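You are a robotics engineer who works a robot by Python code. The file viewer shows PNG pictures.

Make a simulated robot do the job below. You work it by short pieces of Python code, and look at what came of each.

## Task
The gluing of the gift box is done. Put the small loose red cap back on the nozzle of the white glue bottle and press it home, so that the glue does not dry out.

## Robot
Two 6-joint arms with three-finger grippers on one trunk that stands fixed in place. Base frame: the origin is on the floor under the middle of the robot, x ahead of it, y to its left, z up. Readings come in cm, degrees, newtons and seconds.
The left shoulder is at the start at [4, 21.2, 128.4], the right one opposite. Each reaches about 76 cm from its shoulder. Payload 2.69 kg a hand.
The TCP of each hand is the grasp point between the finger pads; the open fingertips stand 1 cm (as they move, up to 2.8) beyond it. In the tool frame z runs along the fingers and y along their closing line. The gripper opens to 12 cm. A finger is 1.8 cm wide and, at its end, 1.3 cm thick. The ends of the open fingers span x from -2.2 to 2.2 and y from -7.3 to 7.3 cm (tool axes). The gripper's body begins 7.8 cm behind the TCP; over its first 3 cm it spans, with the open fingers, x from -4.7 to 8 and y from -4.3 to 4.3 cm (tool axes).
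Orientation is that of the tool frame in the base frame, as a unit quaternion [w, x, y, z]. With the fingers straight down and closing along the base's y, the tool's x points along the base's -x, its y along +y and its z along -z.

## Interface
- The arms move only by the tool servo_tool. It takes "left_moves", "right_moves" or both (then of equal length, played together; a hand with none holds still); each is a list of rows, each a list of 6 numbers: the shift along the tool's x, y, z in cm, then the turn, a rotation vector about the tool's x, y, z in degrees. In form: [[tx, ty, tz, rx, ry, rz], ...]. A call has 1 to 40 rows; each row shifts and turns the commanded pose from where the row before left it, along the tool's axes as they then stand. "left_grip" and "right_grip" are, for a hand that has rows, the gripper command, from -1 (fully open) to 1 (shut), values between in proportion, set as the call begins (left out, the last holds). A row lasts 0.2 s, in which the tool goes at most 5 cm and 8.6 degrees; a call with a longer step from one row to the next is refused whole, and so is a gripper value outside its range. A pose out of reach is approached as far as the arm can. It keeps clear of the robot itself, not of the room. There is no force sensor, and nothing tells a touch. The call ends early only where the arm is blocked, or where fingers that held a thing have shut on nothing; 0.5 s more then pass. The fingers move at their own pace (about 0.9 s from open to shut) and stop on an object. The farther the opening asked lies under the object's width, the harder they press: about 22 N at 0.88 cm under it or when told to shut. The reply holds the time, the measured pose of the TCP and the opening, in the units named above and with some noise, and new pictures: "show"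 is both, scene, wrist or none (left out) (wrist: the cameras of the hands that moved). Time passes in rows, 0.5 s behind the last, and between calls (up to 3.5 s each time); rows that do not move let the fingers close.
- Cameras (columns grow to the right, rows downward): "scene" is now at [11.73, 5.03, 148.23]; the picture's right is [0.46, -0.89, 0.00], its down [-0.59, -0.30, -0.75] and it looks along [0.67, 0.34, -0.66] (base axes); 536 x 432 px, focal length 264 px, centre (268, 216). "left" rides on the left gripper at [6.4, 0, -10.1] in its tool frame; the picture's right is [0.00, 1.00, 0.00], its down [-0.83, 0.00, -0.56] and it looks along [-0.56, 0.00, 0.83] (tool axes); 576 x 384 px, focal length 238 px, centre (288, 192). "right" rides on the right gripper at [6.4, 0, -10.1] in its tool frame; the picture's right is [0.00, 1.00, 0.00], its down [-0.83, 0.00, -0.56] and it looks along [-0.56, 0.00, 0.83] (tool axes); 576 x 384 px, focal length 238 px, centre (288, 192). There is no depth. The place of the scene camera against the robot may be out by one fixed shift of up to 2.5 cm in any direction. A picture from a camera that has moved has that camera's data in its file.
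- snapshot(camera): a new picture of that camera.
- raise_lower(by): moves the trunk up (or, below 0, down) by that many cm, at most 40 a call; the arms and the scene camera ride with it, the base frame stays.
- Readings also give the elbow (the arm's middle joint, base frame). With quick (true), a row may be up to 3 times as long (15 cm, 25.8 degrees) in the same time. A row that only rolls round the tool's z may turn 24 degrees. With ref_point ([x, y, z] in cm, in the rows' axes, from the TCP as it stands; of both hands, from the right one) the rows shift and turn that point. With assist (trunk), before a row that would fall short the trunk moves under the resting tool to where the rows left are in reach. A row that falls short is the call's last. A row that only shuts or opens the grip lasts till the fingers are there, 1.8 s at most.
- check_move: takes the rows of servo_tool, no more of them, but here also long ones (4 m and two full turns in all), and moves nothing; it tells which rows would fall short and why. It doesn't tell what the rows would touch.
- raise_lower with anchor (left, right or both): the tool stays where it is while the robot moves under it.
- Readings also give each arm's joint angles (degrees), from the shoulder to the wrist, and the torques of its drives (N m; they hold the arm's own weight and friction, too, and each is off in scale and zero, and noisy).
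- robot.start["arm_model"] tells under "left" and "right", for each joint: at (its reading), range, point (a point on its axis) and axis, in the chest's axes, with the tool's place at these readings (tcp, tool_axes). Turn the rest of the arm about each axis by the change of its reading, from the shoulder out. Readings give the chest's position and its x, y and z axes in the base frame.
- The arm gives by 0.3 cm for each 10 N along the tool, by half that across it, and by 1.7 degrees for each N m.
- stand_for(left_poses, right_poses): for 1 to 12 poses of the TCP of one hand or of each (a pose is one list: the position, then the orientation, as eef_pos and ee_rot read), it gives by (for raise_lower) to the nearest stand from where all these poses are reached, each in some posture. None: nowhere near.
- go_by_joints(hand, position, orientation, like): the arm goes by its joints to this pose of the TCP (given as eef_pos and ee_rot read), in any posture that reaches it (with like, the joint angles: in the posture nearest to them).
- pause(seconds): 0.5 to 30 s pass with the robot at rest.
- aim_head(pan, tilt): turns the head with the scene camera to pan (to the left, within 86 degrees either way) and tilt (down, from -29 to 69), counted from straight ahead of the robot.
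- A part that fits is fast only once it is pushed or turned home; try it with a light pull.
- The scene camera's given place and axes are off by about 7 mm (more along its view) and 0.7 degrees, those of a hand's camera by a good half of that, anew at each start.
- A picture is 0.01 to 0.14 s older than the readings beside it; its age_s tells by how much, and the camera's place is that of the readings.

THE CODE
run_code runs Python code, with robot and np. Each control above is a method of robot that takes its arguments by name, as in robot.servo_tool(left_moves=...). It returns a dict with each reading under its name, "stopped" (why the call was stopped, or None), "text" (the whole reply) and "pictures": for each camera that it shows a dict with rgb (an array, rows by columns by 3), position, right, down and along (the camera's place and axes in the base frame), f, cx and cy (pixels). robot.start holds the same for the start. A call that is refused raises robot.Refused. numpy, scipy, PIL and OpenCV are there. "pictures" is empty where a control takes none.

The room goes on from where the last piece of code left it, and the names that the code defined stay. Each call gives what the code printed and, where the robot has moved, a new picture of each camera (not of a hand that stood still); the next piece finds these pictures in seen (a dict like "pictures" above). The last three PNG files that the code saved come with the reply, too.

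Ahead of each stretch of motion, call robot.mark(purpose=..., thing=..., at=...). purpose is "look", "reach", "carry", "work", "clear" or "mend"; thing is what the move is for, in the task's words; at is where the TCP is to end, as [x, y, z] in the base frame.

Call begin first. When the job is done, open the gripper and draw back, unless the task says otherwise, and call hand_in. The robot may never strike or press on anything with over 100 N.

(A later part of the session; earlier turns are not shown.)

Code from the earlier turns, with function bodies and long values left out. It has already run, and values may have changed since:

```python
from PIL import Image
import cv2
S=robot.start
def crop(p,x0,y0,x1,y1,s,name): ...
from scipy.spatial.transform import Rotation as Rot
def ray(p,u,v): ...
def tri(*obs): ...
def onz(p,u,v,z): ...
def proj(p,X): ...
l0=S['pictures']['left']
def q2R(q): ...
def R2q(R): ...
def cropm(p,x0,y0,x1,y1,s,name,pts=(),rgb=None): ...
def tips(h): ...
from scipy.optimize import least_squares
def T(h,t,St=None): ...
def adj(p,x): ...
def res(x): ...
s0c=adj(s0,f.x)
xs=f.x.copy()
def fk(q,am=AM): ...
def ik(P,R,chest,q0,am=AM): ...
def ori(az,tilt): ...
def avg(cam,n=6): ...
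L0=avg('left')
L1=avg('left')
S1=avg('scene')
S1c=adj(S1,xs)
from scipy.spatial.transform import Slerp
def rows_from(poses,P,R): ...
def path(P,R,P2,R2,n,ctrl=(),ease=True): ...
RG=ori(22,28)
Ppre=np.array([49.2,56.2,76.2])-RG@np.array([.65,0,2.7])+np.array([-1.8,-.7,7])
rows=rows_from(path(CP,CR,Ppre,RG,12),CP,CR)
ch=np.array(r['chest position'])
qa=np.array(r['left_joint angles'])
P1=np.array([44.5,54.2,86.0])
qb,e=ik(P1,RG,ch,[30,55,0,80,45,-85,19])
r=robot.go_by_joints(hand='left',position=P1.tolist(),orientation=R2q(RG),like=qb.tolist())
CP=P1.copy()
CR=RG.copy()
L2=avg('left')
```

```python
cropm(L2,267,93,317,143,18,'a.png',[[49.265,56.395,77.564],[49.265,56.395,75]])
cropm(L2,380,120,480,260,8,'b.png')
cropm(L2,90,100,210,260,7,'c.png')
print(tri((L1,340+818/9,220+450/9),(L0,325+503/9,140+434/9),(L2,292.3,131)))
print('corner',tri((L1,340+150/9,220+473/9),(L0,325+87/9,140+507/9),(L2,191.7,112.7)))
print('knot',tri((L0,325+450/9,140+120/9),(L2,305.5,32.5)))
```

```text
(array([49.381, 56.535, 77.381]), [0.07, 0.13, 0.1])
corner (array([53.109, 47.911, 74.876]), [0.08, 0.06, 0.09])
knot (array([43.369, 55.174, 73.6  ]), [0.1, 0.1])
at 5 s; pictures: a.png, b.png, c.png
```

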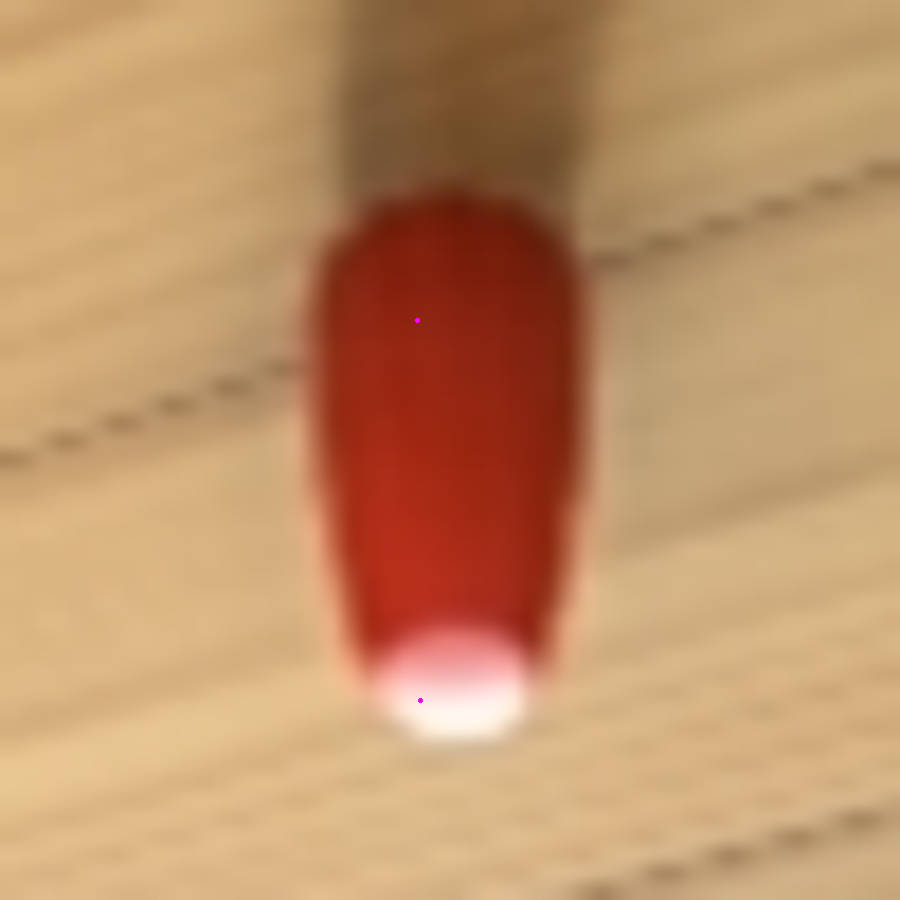

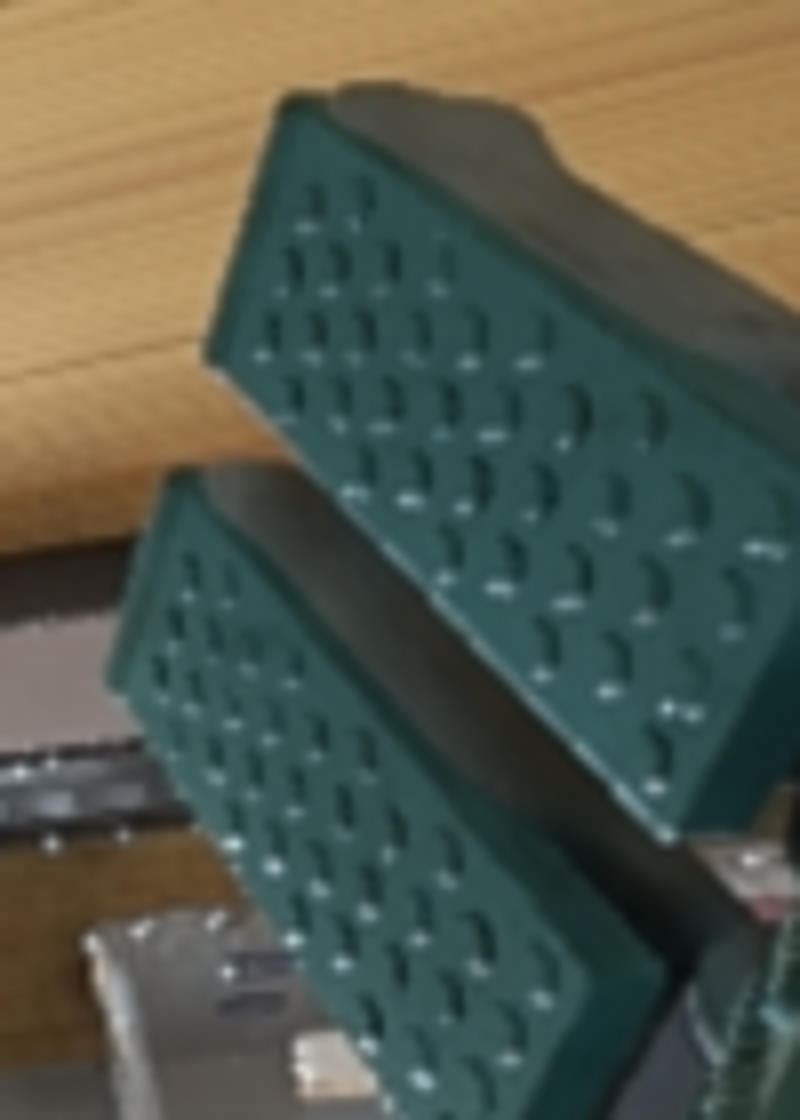

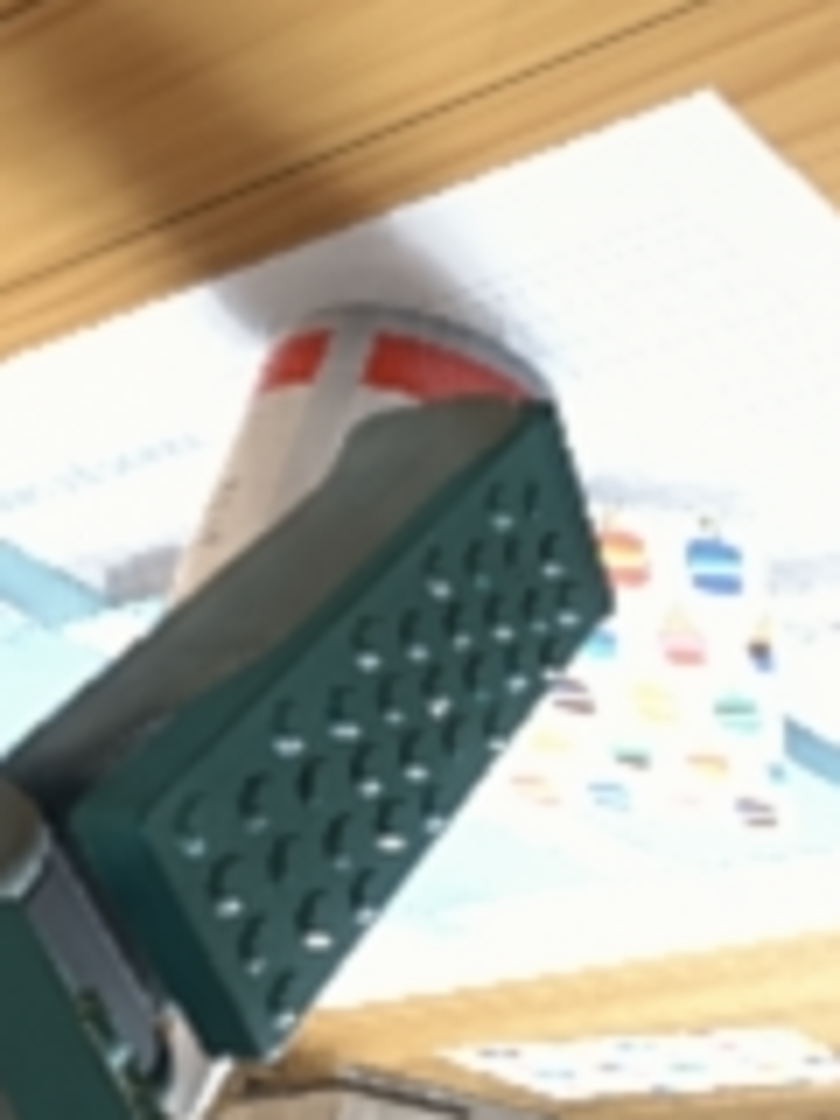

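```python
def camtool(p,St):
    P=np.array(St['left_eef_pos']);R=q2R(St['left_ee_rot']);q=dict(p);q['position']=R.T@(p['position']-P)
    for k in('right','down','along'):q[k]=R.T@p[k]
    return q
c=camtool(L2,r);print({k:c[k] for k in('position','right','down','along')})
c=camtool(l0,S);print({k:c[k] for k in('position','right','down','along')})
a_=np.radians(33.85)
CT=dict(position=np.array([6.4,0,-10.15]),right=np.array([0,1.,0]),down=np.array([-np.cos(a_),0,-np.sin(a_)]),along=np.array([-np.sin(a_),0,np.cos(a_)]),f=237.7,cx=288.,cy=192.)
B=lambda u,v:(380+u/8,120+v/8);C=lambda u,v:(90+u/7,100+v/7)
pad=[((2.2,1,0),B(280,97)),((.4,1,0),B(204,362)),((-.4,1,0),B(167,468)),((-2.2,1,0),B(104,688)),((.9,-1,0),C(552,403)),((-.9,-1,0),C(616,608)),((.9,-1,1),C(147,830)),((-.9,-1,1),C(265,1060)),((.4,1,1),B(668,840)),((-.4,1,1),B(583,975))]
def res(x):
    c=adj(CT,x);r_=[]
    for (a,b,k),uv in pad:r_+=list((proj(c,[a,b*x[6],x[7+k]])-uv)/.7)
    return r_+list(x[:3]/.25)+list(x[3:6]/.25)+[(x[6]-6.03)/.05,(x[7]-1)/.08]
f=least_squares(res,[0,0,0,0,0,0,6,1,-3]);print(f.x,np.round(f.fun,1));xm=f.x[:6].copy()
def go(P2,R2=None,n=6,grip=None,ctrl=(),ease=True):
    global CP,CR,r
    R2=CR if R2 is None else R2;P2=np.array(P2,float)
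    kw={} if grip is None else {'left_grip':float(grip)}
    r=robot.servo_tool(left_moves=rows_from(path(CP,CR,P2,R2,n,ctrl,ease),CP,CR),**kw)
    CP,CR=P2,R2
    print('stopped',r['stopped'],'t',r['time'],'aim',CP,'is',r['left_eef_pos'],'rot err',np.degrees(Rot.from_matrix(CR.T@q2R(r['left_ee_rot'])).as_rotvec()),'open',r['left_opening'],'\n q',r['left_joint angles'],'tau',r['left_joint torques'],'chest',r['chest position'])
    return r
G=lambda w:1-w/6
r2=r;RG=ori(22,24);cap=np.array([49.38,56.53,74.95])
Ph=cap+[-.9,-.36,3.6]-RG@np.array([.8,0,2.75])
robot.mark(purpose='reach',thing='small red cap',at=Ph.tolist())
r3=go(Ph,RG,7,G(3.0))
L3=avg('left');S3=avg('scene')
cropm(L3,208,90,368,250,6,'a.png')
```

```text
{'position': array([  6.434,   0.138, -10.161]), 'right': array([-0.004,  1.   , -0.002]), 'down': array([-0.831, -0.005, -0.556]), 'along': array([-0.556, -0.   ,  0.831])}
{'position': array([  6.36,  -0.05, -10.29]), 'right': array([-0.005,  1.   , -0.001]), 'down': array([-0.831, -0.004, -0.556]), 'along': array([-0.556, -0.002,  0.831])}
[-0.335 -0.065  0.021 -0.264  0.493  0.103  6.12   0.998 -3.78 ] [ 0.9 -1.   0.  -0.3  0.9 -0.3  0.7 -1.4 -0.7 -0.7 -0.7  0.2 -1.  -2.5
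  2.6  2.7 -2.5  1.8  0.4  0.8 -1.3 -0.3  0.1 -1.1  2.   0.4  1.8 -0. ]
stopped None t 6.7 aim [48.121 56.025 81.388] is [48.31, 56.05, 81.44] rot err [0.048 0.261 0.082] open 2.97 
 q [40.4, 47.8, 0.0, 63.4, 36.4, -86.8, 1.1] tau [6.51, 10.76, 0.78, 4.7, -0.07, 0.62, 0.09] chest [0.01, 0.01, 108.41]
at 7 s; pictures: scene, left, a.png
```

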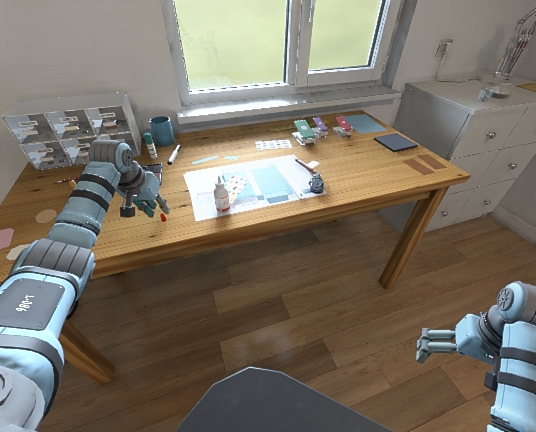

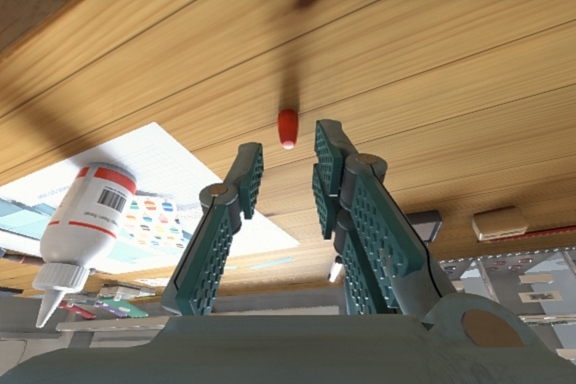

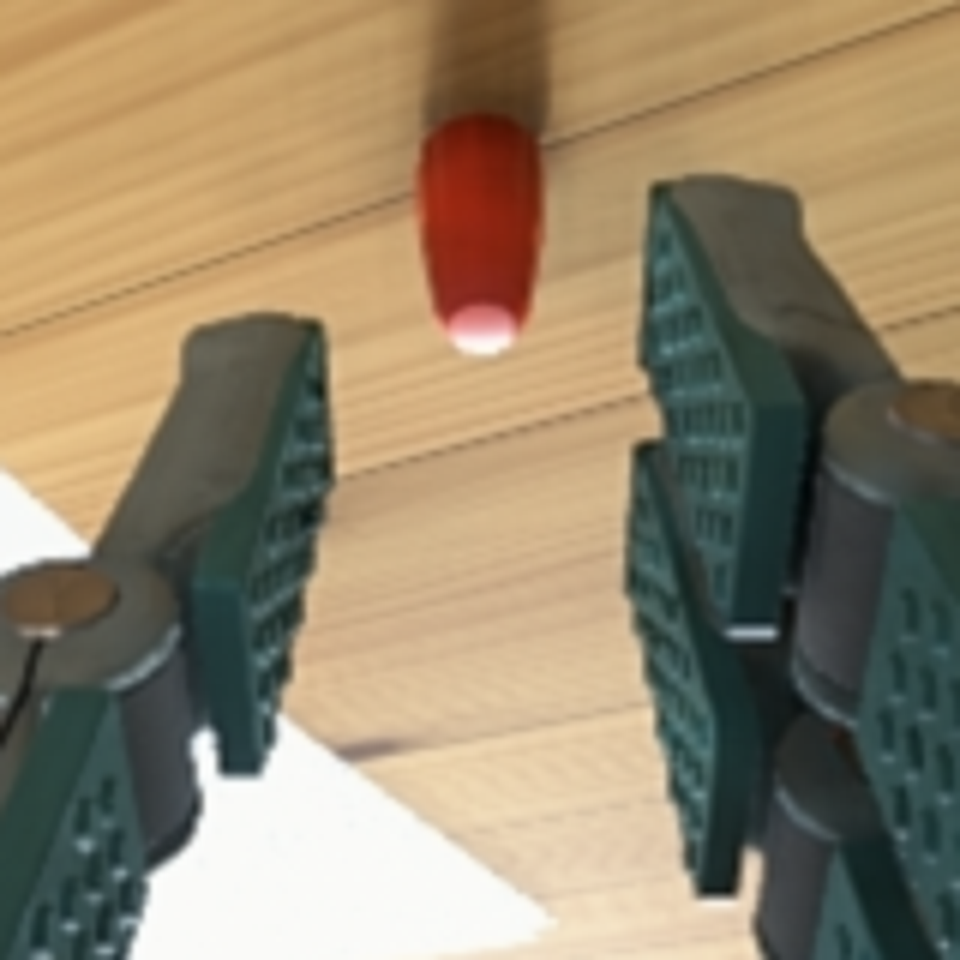

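```python
for i in range(4):
    s=robot.snapshot(camera='left');p=s['pictures']['left'];print(list(s.keys()) if i==0 else '',p['position'],p['along'],p['right'],s.get('left_eef_pos'),s.get('time'))
c=camtool(L3,r3);print({k:c[k] for k in('position','right','down','along')})
for St in (S,r2,r3):
    p,Rr,_=fk(St['left_joint angles']);A=np.array(St['chest axes']).T
    print(A@p+St['chest position'],St['left_eef_pos'],np.degrees(Rot.from_matrix((A@Rr).T@q2R(St['left_ee_rot'])).as_rotvec()))
def rect(p,z=75,x0=38,x1=68,y0=42,y1=72,s=25):
    X,Y=np.meshgrid(np.arange(x0,x1,1/s),np.arange(y1,y0,-1/s));D=np.stack([X,Y,np.full_like(X,z)],-1)-p['position']
    d=D@p['along'];u=p['cx']+p['f']*(D@p['right'])/d-.5;v=p['cy']+p['f']*(D@p['down'])/d-.5
    return cv2.remap(p['rgb'].astype(np.float32),u.astype(np.float32),v.astype(np.float32),cv2.INTER_CUBIC)
im=np.vstack([np.hstack([rect(L0),rect(L1)]),np.hstack([rect(L2),rect(L3)])]);Image.fromarray(np.clip(im,0,255).astype(np.uint8)).save('a.png')
cropm(L3,10,230,130,340,9,'b.png',[[61.3,43.65,87.2]])
```

```text
['stopped', 'text', 'taken', 'pictures'] [38.9  52.39 88.23] [ 0.784  0.312 -0.537] [-0.369  0.929  0.003] None None
 [38.9  52.39 88.23] [ 0.784  0.312 -0.537] [-0.369  0.929  0.003] None None
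 [38.9  52.39 88.23] [ 0.784  0.312 -0.537] [-0.369  0.929  0.003] None None
 [38.9  52.39 88.23] [ 0.784  0.312 -0.537] [-0.369  0.929  0.003] None None
{'position': array([  6.508,   0.114, -10.28 ]), 'right': array([-0.005,  1.   , -0.001]), 'down': array([-0.831, -0.005, -0.556]), 'along': array([-0.556, -0.002,  0.831])}
[ 29.646  37.82  107.567] [29.57, 37.75, 107.53] [0.045 0.019 0.099]
[44.542 54.144 86.003] [44.48, 54.12, 86.04] [0.08  0.082 0.042]
[48.116 56.05  81.342] [48.31, 56.05, 81.44] [ 0.18  -0.022 -0.001]
at 7 s; pictures: a.png, b.png
```

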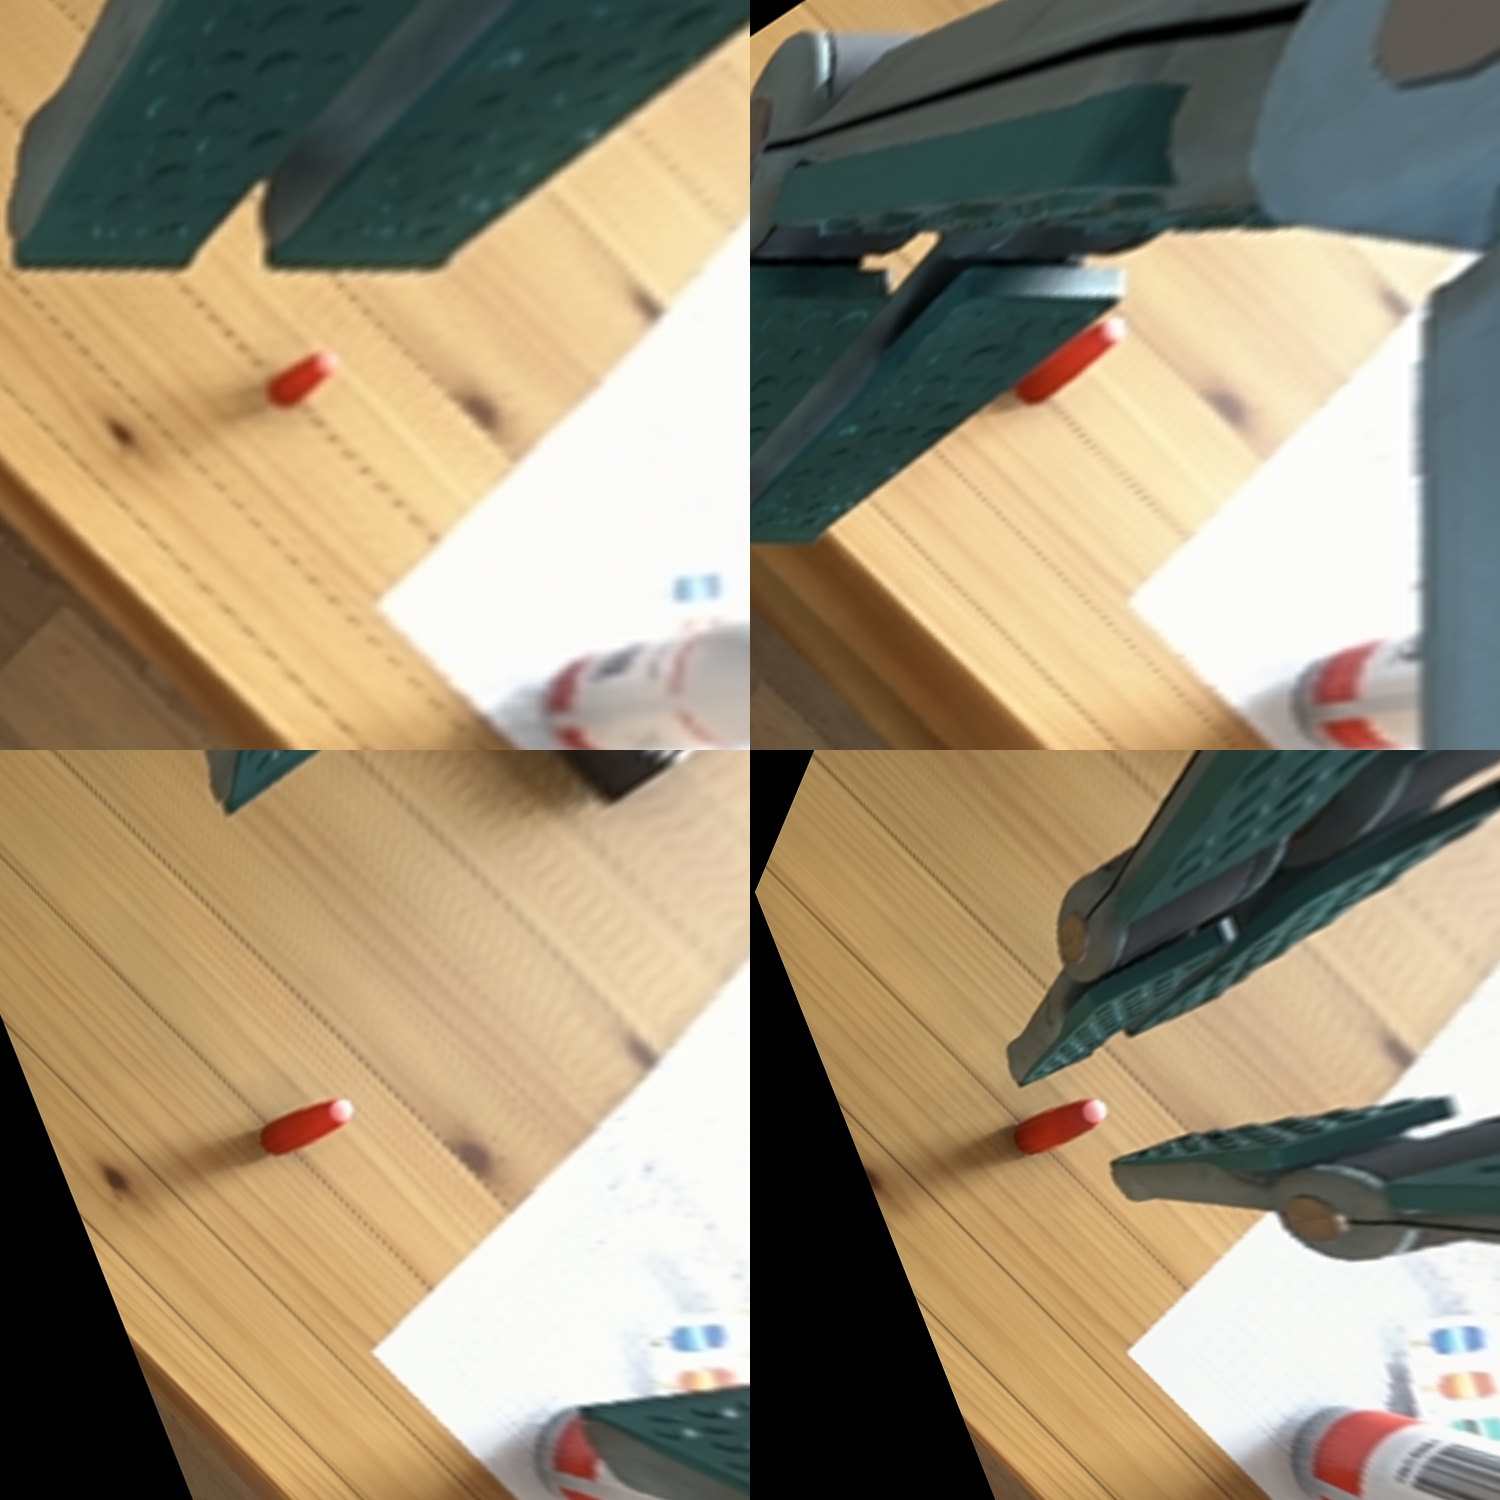

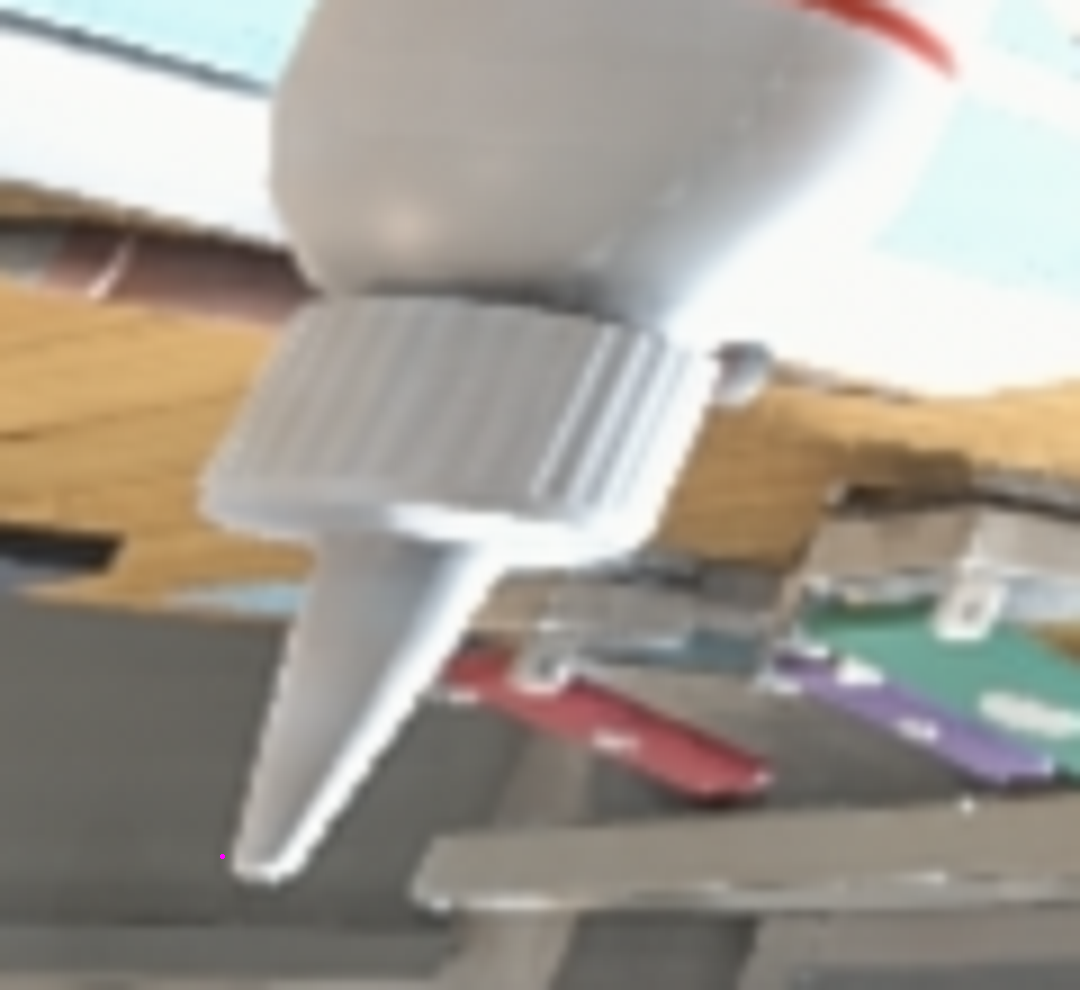

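```python
MP=np.array([6.40,0.03,-10.2]);_r=np.array([-.0046,1,-.001]);_a=np.array([-.5559,-.0017,.8312]);_a/=np.linalg.norm(_a);_r-=_a*(_a@_r);_r/=np.linalg.norm(_r);MR=np.c_[_r,np.cross(_a,_r),_a]
CT=dict(position=MP,right=MR[:,0],down=MR[:,1],along=MR[:,2],f=237.7,cx=288.,cy=192.)
def toolpose(p):
    U,_,Vt=np.linalg.svd(np.c_[p['right'],p['down'],p['along']]@MR.T);R=U@Vt
    return p['position']-R@MP,R
for p in (L0,L1,L2,L3):print(toolpose(p)[0])
def cal(p,x,dx=None):
    P,R=toolpose(p);c=adj(CT,x);q=dict(p);q['position']=P+R@c['position']
    for k in('right','down','along'):q[k]=R@c[k]
    return q if dx is None else adj(q,dx)
def match(pa,pb,X,w=1.6,z=75,blur=4):
    s=25
    A=rect(pa,z,X[0]-w,X[0]+w,X[1]-w,X[1]+w,s);Bm=rect(pb,z,X[0]-w-1,X[0]+w+1,X[1]-w-1,X[1]+w+1,s)
    A=cv2.GaussianBlur(A,(0,0),blur);Bm=cv2.GaussianBlur(Bm,(0,0),blur)
    m=cv2.matchTemplate(Bm,A,cv2.TM_CCOEFF_NORMED);i,j=np.unravel_index(m[1:-1,1:-1].argmax(),m[1:-1,1:-1].shape);i+=1;j+=1
    dj=.5*(m[i,j-1]-m[i,j+1])/(m[i,j-1]-2*m[i,j]+m[i,j+1]);di=.5*(m[i-1,j]-m[i+1,j])/(m[i-1,j]-2*m[i,j]+m[i+1,j])
    Y=np.array([X[0]+(j+dj-s)/s,X[1]-(i+di-s)/s,z]);return proj(pb,Y),m[i,j],Y
V=[L0,L1,L2,L3];tracks=[]
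for X,vs in [((42.6,54.9),(0,)),((56.9,55.8),(0,1,3)),((53.2,47.9),(0,1,3)),((63.8,59.8),(0,3)),((65.9,47.8),(3,))]:
    t=[(2,proj(L2,[*X,75]))]
    for k in vs:
        uv,sc,Y=match(L2,V[k],X);print(X,k,round(sc,3),Y);t.append((k,uv))
    tracks.append((True,np.array([*X,75.]),t))
tracks.append((False,np.array([49.4,56.5,77.4]),[(1,(340+818/9,220+450/9)),(0,(325+503/9,140+434/9)),(2,(267+455/18,93+682/18)),(3,(208+483/6,90+328/6))]))
tracks.append((False,np.array([61.4,44,87.4]),[(0,(319,266.4)),(3,(10+267/9,230+877/9))]))
A3=lambda u,v:(208+u/6,90+v/6)
pad3=[((2.2,1,0),A3(650,185)),((.4,1,0),A3(640,365)),((-.4,1,0),A3(634,443)),((-2.2,1,0),A3(625,597)),((.9,-1,0),A3(324,322)),((.9,-1,1),A3(243,592)),((-.9,-1,1),A3(262,775)),((.4,1,1),A3(730,630)),((-2.2,1,1),A3(697,897)),((2.2,1,1),A3(755,402))]
def res(x):
    r_=list(x[:3]/.25)+list(x[3:6]/.25);c=adj(CT,x)
    for (a,b,k),uv in pad:r_+=list((proj(c,[a,b*x[6],x[7]-k*x[8]])-uv)/1.2)
    for (a,b,k),uv in pad3:r_+=list((proj(c,[a,b*(x[6]-4.5),x[9]-k*x[8]])-uv)/1.2)
    r_+=[(x[6]-6.05)/.08,(x[7]-1)/.08,(x[9]-2.75)/.15]
    cs=[cal(p,x,x[11+6*i:17+6*i]) for i,p in enumerate(V)];n=11+6*len(V)
    for i in range(len(V)):r_+=list(x[11+6*i:14+6*i]/.04)+list(x[14+6*i:17+6*i]/.05)
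    for j,(pl,_,t) in enumerate(tracks):
        X=x[n+3*j:n+3*j+3]
        for k,uv in t:r_+=list((proj(cs[k],X)-uv)/.4)
        if pl:r_.append((X[2]-x[10])/.04)
    return r_
x0=np.r_[np.zeros(6),6.05,1,4.7,2.75,75,np.zeros(6*len(V)),np.concatenate([t[1] for t in tracks])]
f=least_squares(res,x0,loss='soft_l1');xm=f.x[:6].copy();print(f.x[:11],f.cost);print(f.x[11:35].reshape(-1,6));print(f.x[35:].reshape(-1,3));print(np.round(f.fun,1))
sd=np.sqrt(np.diag(np.linalg.inv(f.jac.T@f.jac)));print(sd[:11],sd[35:].reshape(-1,3))
```

```text
[ 29.61   37.664 107.62 ]
[29.628 37.735 87.655]
[44.423 54.231 85.989]
[48.163 56.072 81.474]
(42.6, 54.9) 0 0.879 [42.839 54.751 75.   ]
(56.9, 55.8) 0 0.988 [57.115 55.728 75.   ]
(56.9, 55.8) 1 0.983 [57.029 55.855 75.   ]
(56.9, 55.8) 3 0.437 [57.892 55.327 75.   ]
(53.2, 47.9) 0 0.988 [53.39 47.75 75.  ]
(53.2, 47.9) 1 0.981 [53.392 47.925 75.   ]
(53.2, 47.9) 3 0.999 [53.409 47.881 75.   ]
(63.8, 59.8) 0 0.976 [63.995 59.734 75.   ]
(63.8, 59.8) 3 0.994 [64.059 59.871 75.   ]
(65.9, 47.8) 3 0.721 [66.251 47.793 75.   ]
[-0.235 -0.129  0.045 -0.396  0.087 -0.162  6.158  0.975  4.751  2.88
 75.06 ] 47.98127687502404
[[-0.006  0.012  0.003  0.003  0.004  0.017]
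 [ 0.001 -0.     0.001 -0.    -0.004 -0.002]
 [ 0.054 -0.012  0.031 -0.002 -0.034 -0.007]
 [-0.037  0.    -0.041  0.01   0.028 -0.003]]
[[42.867 54.973 75.06 ]
 [57.205 55.935 75.071]
 [53.478 48.022 75.054]
 [64.024 59.985 75.057]
 [66.098 48.014 75.059]
 [49.49  56.658 77.483]
 [61.454 44.085 87.213]]
[-0.9 -0.5  0.2 -1.6  0.3 -0.6  0.6 -0.3  0.  -0.1  0.6 -0.2  0.4 -1.
 -0.8  0.  -0.8  0.4  0.  -0.9  2.1  1.7 -2.1  0.8 -0.3  0.   1.6 -0.5
  1.2 -0.1  1.4 -0.8  1.2 -1.5 -2.1 -0.6  0.3 -1.4  0.7  1.1 -1.4  1.3
 -0.9  0.8 -1.2  0.7  1.3 -0.3  0.9 -0.1  0.3  0.1  0.1  0.1  0.3  0.
 -0.   0.  -0.  -0.1 -0.   1.4 -0.3  0.8 -0.  -0.7 -0.1 -0.9  0.  -1.
  0.2  0.6 -0.1 -0.1  0.2 -0.  -0.9  0.  -0.6  0.9 -0.7  0.2 -0.5  0.8
 17.5 -6.9  0.3 -0.1  0.1  0.1  0.1  0.3  0.  -0.1 -0.1 -0.1  0.  -0.
 -0.4 -0.4  0.1  0.4 -0.1  0.3  0.1 -0.2 -0.  -0.   0.1 -0.6  0.3 -0.1
 -0.1 -0.1 -0.1  0.3  3.4  1.  -0.3 -0.3]
[0.044 0.035 0.112 0.14  0.156 0.131 0.035 0.075 0.064 0.1   0.159] [[0.112 0.073 0.164]
 [0.203 0.096 0.163]
 [0.154 0.067 0.157]
 [0.26  0.114 0.162]
 [0.284 0.095 0.164]
 [0.207 0.102 0.213]
 [0.244 0.109 0.121]]
at 7 s; pictures: none, as the robot has not moved
```

```python
tracks[1][2].pop(3);tip_track=tracks.pop()
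x0=np.r_[np.zeros(6),6.05,1,4.7,2.75,75,np.zeros(6*len(V)),np.concatenate([t[1] for t in tracks])]
f=least_squares(res,x0,loss='soft_l1');xm=f.x[:6].copy();print(f.x[:11],f.cost);print(f.x[35:].reshape(-1,3))
zt=f.x[10];cap=np.r_[f.x[-3:-1],zt]
Pg=cap+[0,0,.82]-RG@np.array([.8,0,2.8])
robot.mark(purpose='reach',thing='small red cap',at=Pg.tolist())
r4=go(Pg,RG,6)
L4=avg('left');S4=avg('scene');print(toolpose(L4)[0])
cropm(cal(L4,xm),228,80,348,220,8,'a.png',[cap,cap+[0,0,.82],cap+[0,0,2.42]])
cropm(S4,130,180,200,240,14,'b.png')
```

```text
[-0.248 -0.129  0.04  -0.393  0.15  -0.164  6.156  0.976  4.753  2.881
 75.024] 20.728086526509497
[[42.863 54.982 75.024]
 [57.147 55.961 75.025]
 [53.491 48.016 75.025]
 [64.024 59.987 75.024]
 [66.127 48.009 75.024]
 [49.485 56.658 77.475]]
stopped None t 8.2 aim [49.107 56.505 78.728] is [49.16, 56.44, 78.66] rot err [-0.045  0.106  0.079] open 2.97 
 q [42.2, 45.1, 0.0, 55.8, 33.8, -81.3, -2.4] tau [6.78, 10.0, 0.75, 4.86, -0.02, 0.63, 0.08] chest [0.02, 0.01, 108.41]
[49.207 56.411 78.773]
at 8 s; pictures: scene, left, a.png, b.png
```

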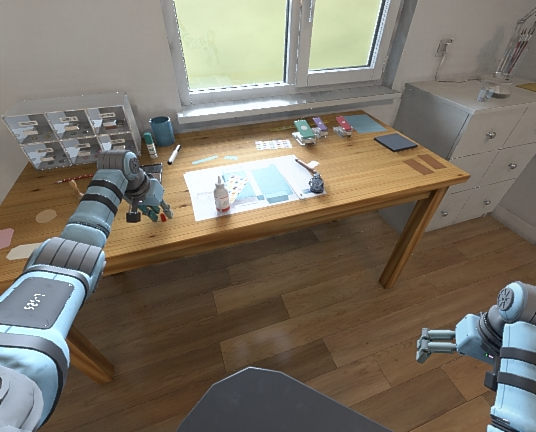

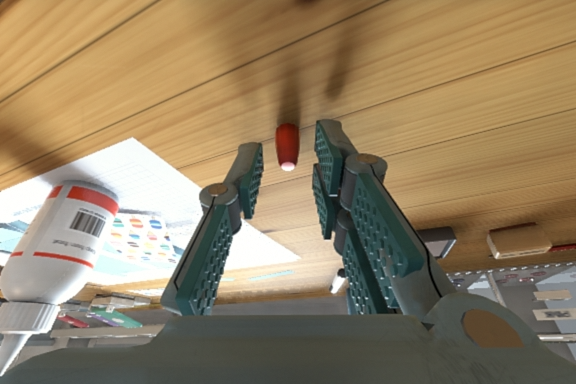

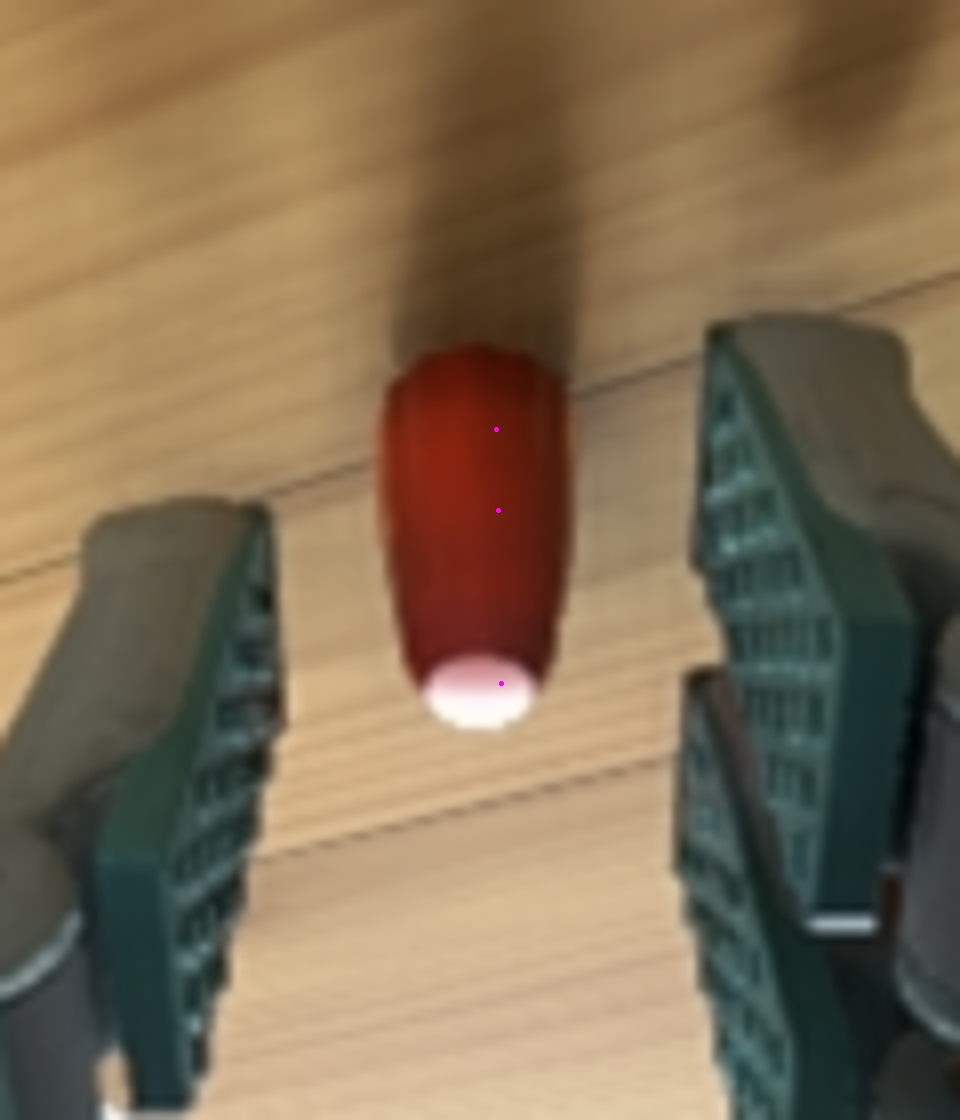

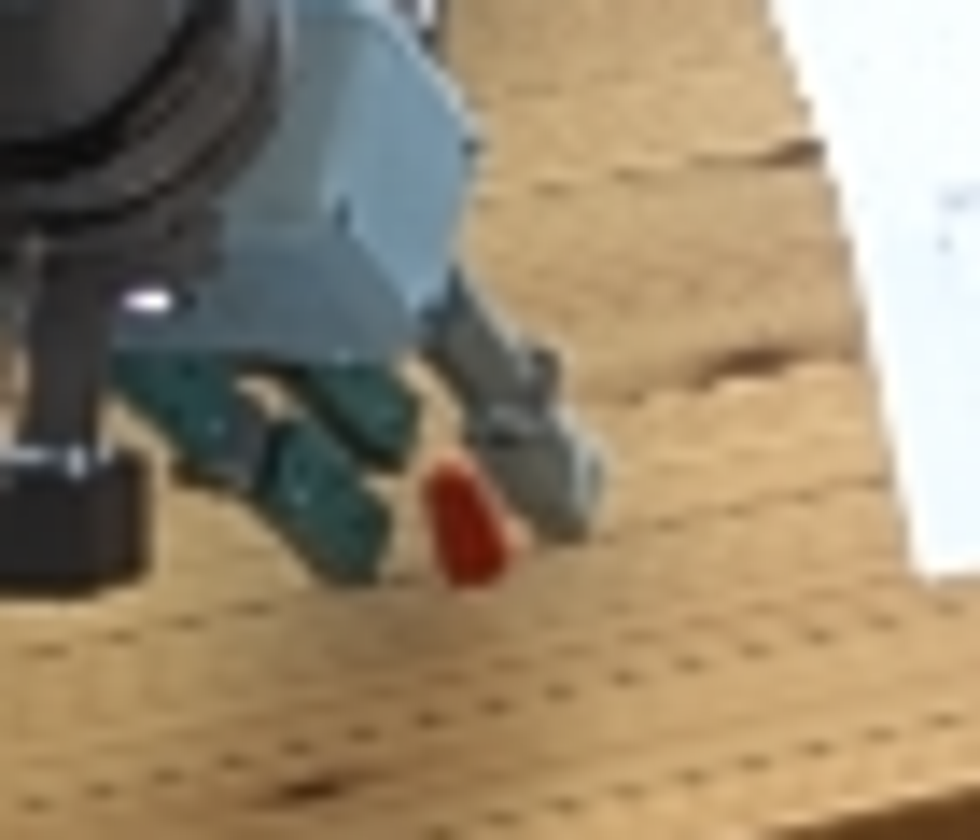

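```python
def fuse(p,St,Pc=None,Rc=None):
    P1_,R1=toolpose(p);pf,Rf,_=fk(St['left_joint angles']);A=np.array(St['chest axes']).T
    Ps=[P1_,np.array(St['left_eef_pos'])];Rs=[R1,q2R(St['left_ee_rot'])]
    print('cam',P1_,'read',Ps[1],'fk',A@pf+St['chest position'],'cmd',Pc)
    if Pc is not None:Ps.append(Pc);Rs.append(Rc)
    P=np.mean(Ps,0);R=Rot.from_matrix(Rs).mean().as_matrix();q=dict(p);q['position']=P+R@MP
    q['right'],q['down'],q['along']=(R@MR).T;return q
F2=fuse(L2,r2,P1,ori(22,28));F3=fuse(L3,r3,Ph,RG);F4=fuse(L4,r4,Pg,RG)
V=[L0,L1,F2,F3,F4];tracks=[]
for X,vs in [((42.6,54.9),(0,)),((56.9,55.8),(0,1)),((53.2,47.9),(0,1,3,4)),((63.8,59.8),(0,3,4))]:
    t=[(2,proj(F2,[*X,75]))]
    for k in vs:
        uv,sc,Y=match(F2,V[k],X);print(X,k,round(sc,3),Y)
        if sc>.85:t.append((k,uv))
    tracks.append((True,np.array([*X,75.]),t))
tracks.append((False,np.array([49.4,56.5,77.4]),[(1,(340+818/9,220+450/9)),(0,(325+503/9,140+434/9)),(2,(267+455/18,93+682/18)),(3,(208+483/6,90+328/6)),(4,(228+480/8,80+692/8))]))
x0=np.r_[np.zeros(6),6.05,1,4.7,2.75,75,np.zeros(6*len(V)),np.concatenate([t[1] for t in tracks])]
f=least_squares(res,x0,loss='soft_l1');xm=f.x[:6].copy();print(f.x[:11],f.cost);print(f.x[11:41].reshape(-1,6));print(f.x[41:].reshape(-1,3))
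c4=cal(F4,xm,f.x[35:41]);ct=adj(CT,xm)
def to_tool(c,X):
    d=np.array(X)-c['position'];return ct['position']+sum(ct[k]*(d@c[k]) for k in('right','down','along'))
top=f.x[-3:];zt=f.x[10]
print('cap top in tool',to_tool(c4,top),'mouth',to_tool(c4,[top[0],top[1],zt]))
```

```text
cam [44.423 54.231 85.989] read [44.48 54.12 86.04] fk [44.542 54.144 86.003] cmd [44.5 54.2 86. ]
cam [48.163 56.072 81.474] read [48.31 56.05 81.44] fk [48.116 56.05  81.342] cmd [48.121 56.025 81.388]
cam [49.207 56.411 78.773] read [49.16 56.44 78.66] fk [49.14  56.484 78.804] cmd [49.107 56.505 78.728]
(42.6, 54.9) 0 0.827 [42.773 54.795 75.   ]
(56.9, 55.8) 0 0.988 [57.032 55.733 75.   ]
(56.9, 55.8) 1 0.983 [56.913 55.891 75.   ]
(53.2, 47.9) 0 0.988 [53.305 47.787 75.   ]
(53.2, 47.9) 1 0.981 [53.308 47.963 75.   ]
(53.2, 47.9) 3 0.998 [53.336 47.92  75.   ]
(53.2, 47.9) 4 0.999 [53.185 47.933 75.   ]
(63.8, 59.8) 0 0.975 [63.864 59.739 75.   ]
(63.8, 59.8) 3 0.993 [63.923 59.86  75.   ]
(63.8, 59.8) 4 0.996 [63.705 59.72  75.   ]
[-0.242 -0.101  0.022 -0.322  0.141 -0.052  6.157  0.964  4.757  2.872
 74.963] 20.447817559218905
[[ 0.003  0.009  0.006  0.012 -0.008  0.004]
 [ 0.001 -0.008 -0.002 -0.007 -0.001 -0.008]
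 [ 0.019 -0.008  0.006 -0.005 -0.01  -0.005]
 [-0.02  -0.012 -0.037 -0.002  0.02  -0.01 ]
 [-0.004  0.022  0.019  0.006 -0.007  0.014]]
[[42.84  54.996 74.963]
 [57.164 55.944 74.963]
 [53.495 47.996 74.962]
 [64.051 59.939 74.964]
 [49.574 56.632 77.414]]
cap top in tool [ 0.13  -0.013  1.395] mouth [ 1.124 -0.015  3.635]
at 8 s; pictures: none, as the robot has not moved
```

```python
cap_top_t=to_tool(c4,top);cap_mouth_t=to_tool(c4,[top[0],top[1],zt])
robot.mark(purpose='reach',thing='small red cap',at=Pg.tolist())
r5=go(Pg,RG,2,G(0.6))
L5=avg('left');S5=avg('scene')
cropm(ct,228,80,348,220,8,'a.png',[cap_top_t,cap_mouth_t],rgb=L5['rgb'])
cropm(S5,130,180,200,240,14,'b.png')
```

```text
stopped None t 9.2 aim [49.107 56.505 78.728] is [49.18, 56.44, 78.64] rot err [-0.045  0.106  0.079] open 1.32 
 q [42.3, 45.0, 0.0, 55.7, 33.8, -81.2, -2.5] tau [7.05, 10.49, 0.69, 4.66, 0.06, 0.59, 0.05] chest [0.01, 0.01, 108.41]
at 9 s; pictures: scene, left, a.png, b.png
```

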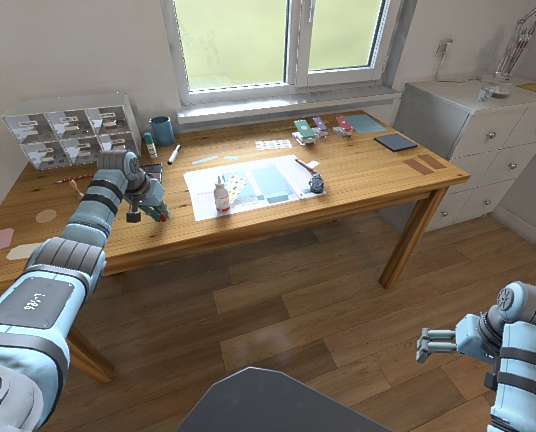

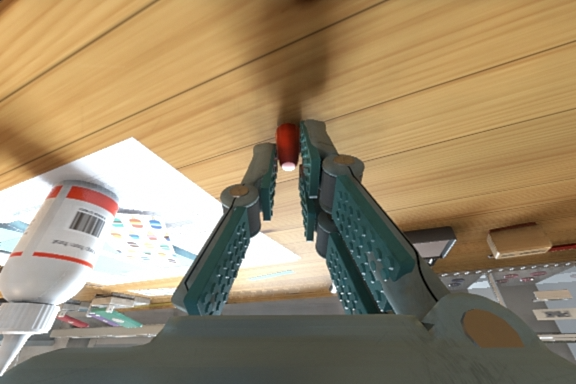

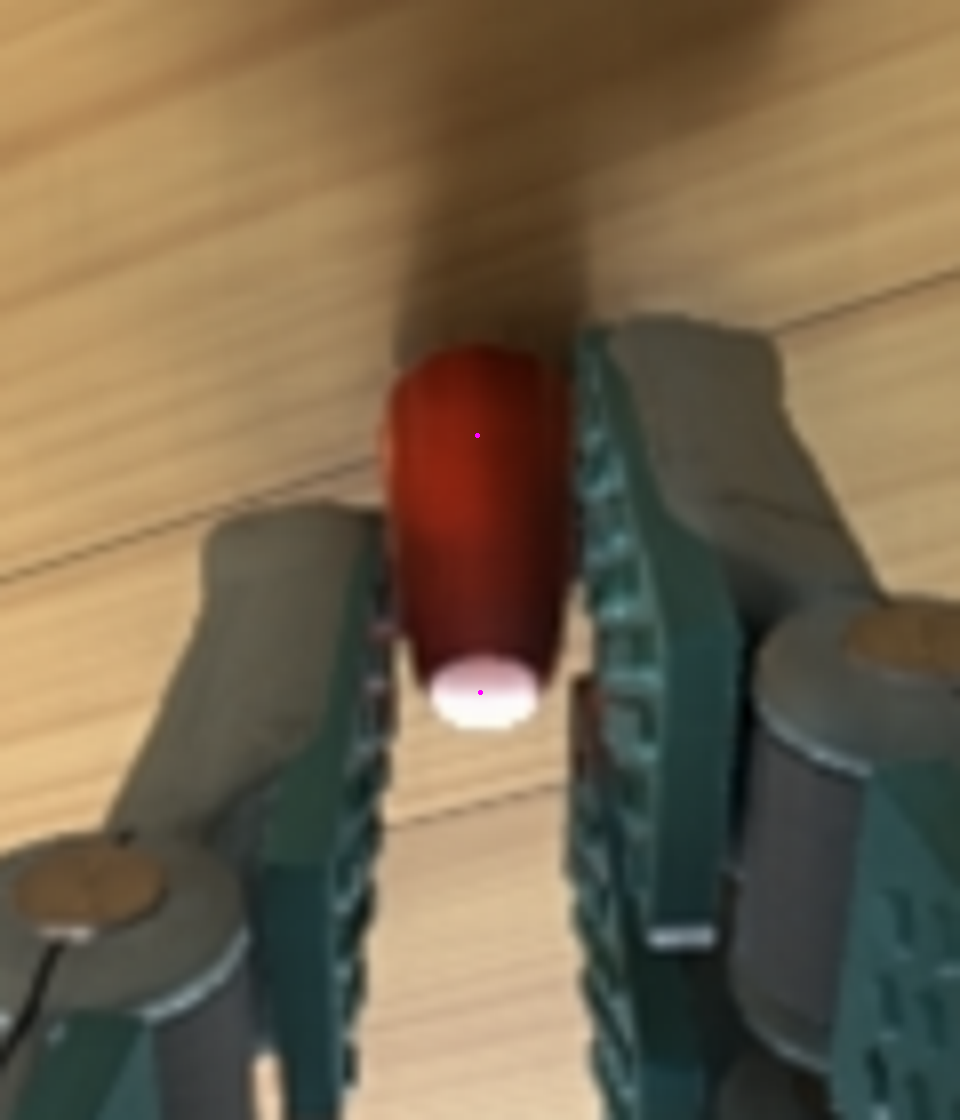

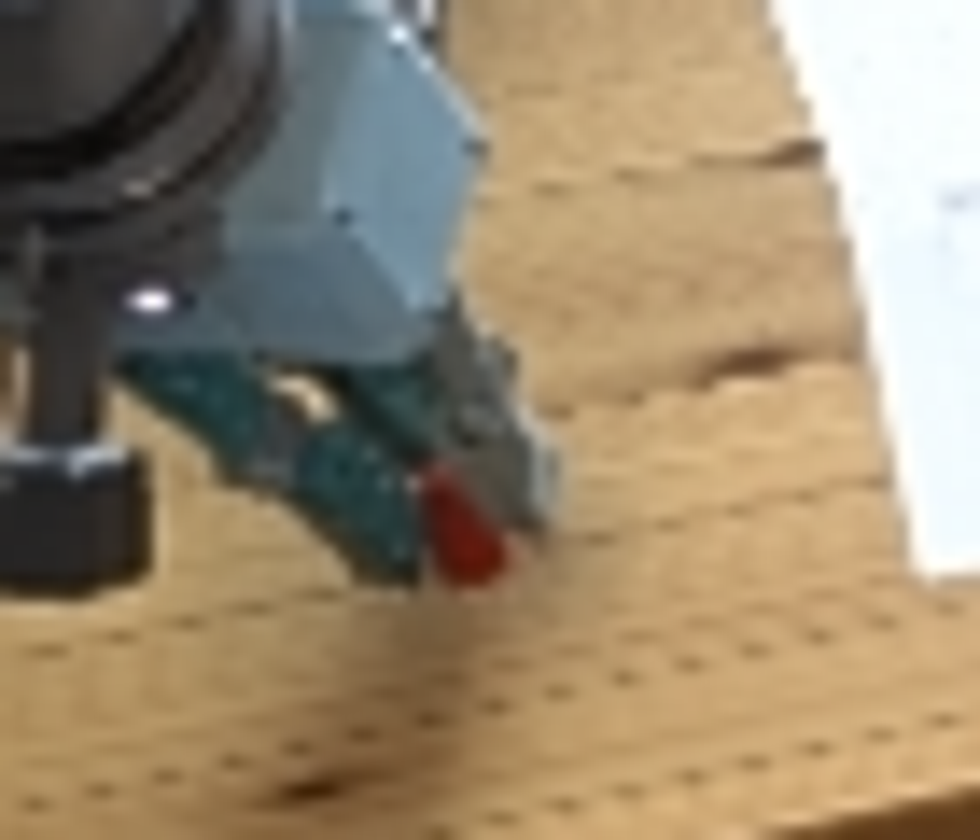

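```python
c3=cal(F3,xm,f.x[29:35]);c0=cal(L0,xm,f.x[11:17])
tip,e=tri((c3,10+267/9,230+877/9),(c0,319,266.6));print(tip,e)
mouth_t=cap_mouth_t+[0,.02,0]
Pn=tip+[0,0,1.8]-RG@mouth_t
ctrl=[Pg+[0,0,11],Pn+[-5,5,3]]
pp=path(CP,CR,Pn,RG,14,ctrl)
for p,_ in pp:print(p+RG@mouth_t-tip)
chk=robot.check_move(left_moves=rows_from(pp,CP,CR))['text'];print(chk)
if 'every row' in chk:
    robot.mark(purpose='carry',thing='small red cap',at=Pn.tolist())
    r6=go(Pn,RG,14,ctrl=ctrl)
    L6=avg('left');S6=avg('scene');F6=fuse(L6,r6,Pn,RG)
    cropm(cal(F6,xm),228,50,348,190,8,'a.png',[tip,proj(ct,cap_top_t),proj(ct,cap_mouth_t)])
    cropm(S6,185,140,255,220,12,'b.png')
```

```text
[61.633 43.861 87.127] [0.14, 0.14]
[-12.085  12.79  -11.058]
[-11.958  12.651  -9.453]
[-11.651  12.315  -7.53 ]
[-11.103  11.717  -5.462]
[-10.287  10.829  -3.412]
[-9.213  9.666 -1.531]
[-7.93   8.284  0.061]
[-6.514  6.769  1.281]
[-5.057  5.223  2.09 ]
[-3.654  3.748  2.497]
[-2.39   2.434  2.559]
[-1.331  1.346  2.377]
[-0.524  0.527  2.078]
[0.  0.  1.8]
every row is in reach
stopped None t 12.4 aim [61.216 43.687 92.705] is [61.28, 43.65, 92.47] rot err [-0.062  0.239  0.105] open 1.32 
 q [80.1, 21.8, 0.0, 30.9, 3.1, -87.8, 1.6] tau [10.1, 1.67, 0.68, 5.48, 0.12, 0.5, 0.03] chest [0.02, 0.0, 108.41]
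cam [61.228 43.583 92.627] read [61.28 43.65 92.47] fk [61.288 43.588 92.552] cmd [61.216 43.687 92.705]
at 12 s; pictures: scene, left, a.png, b.png
```

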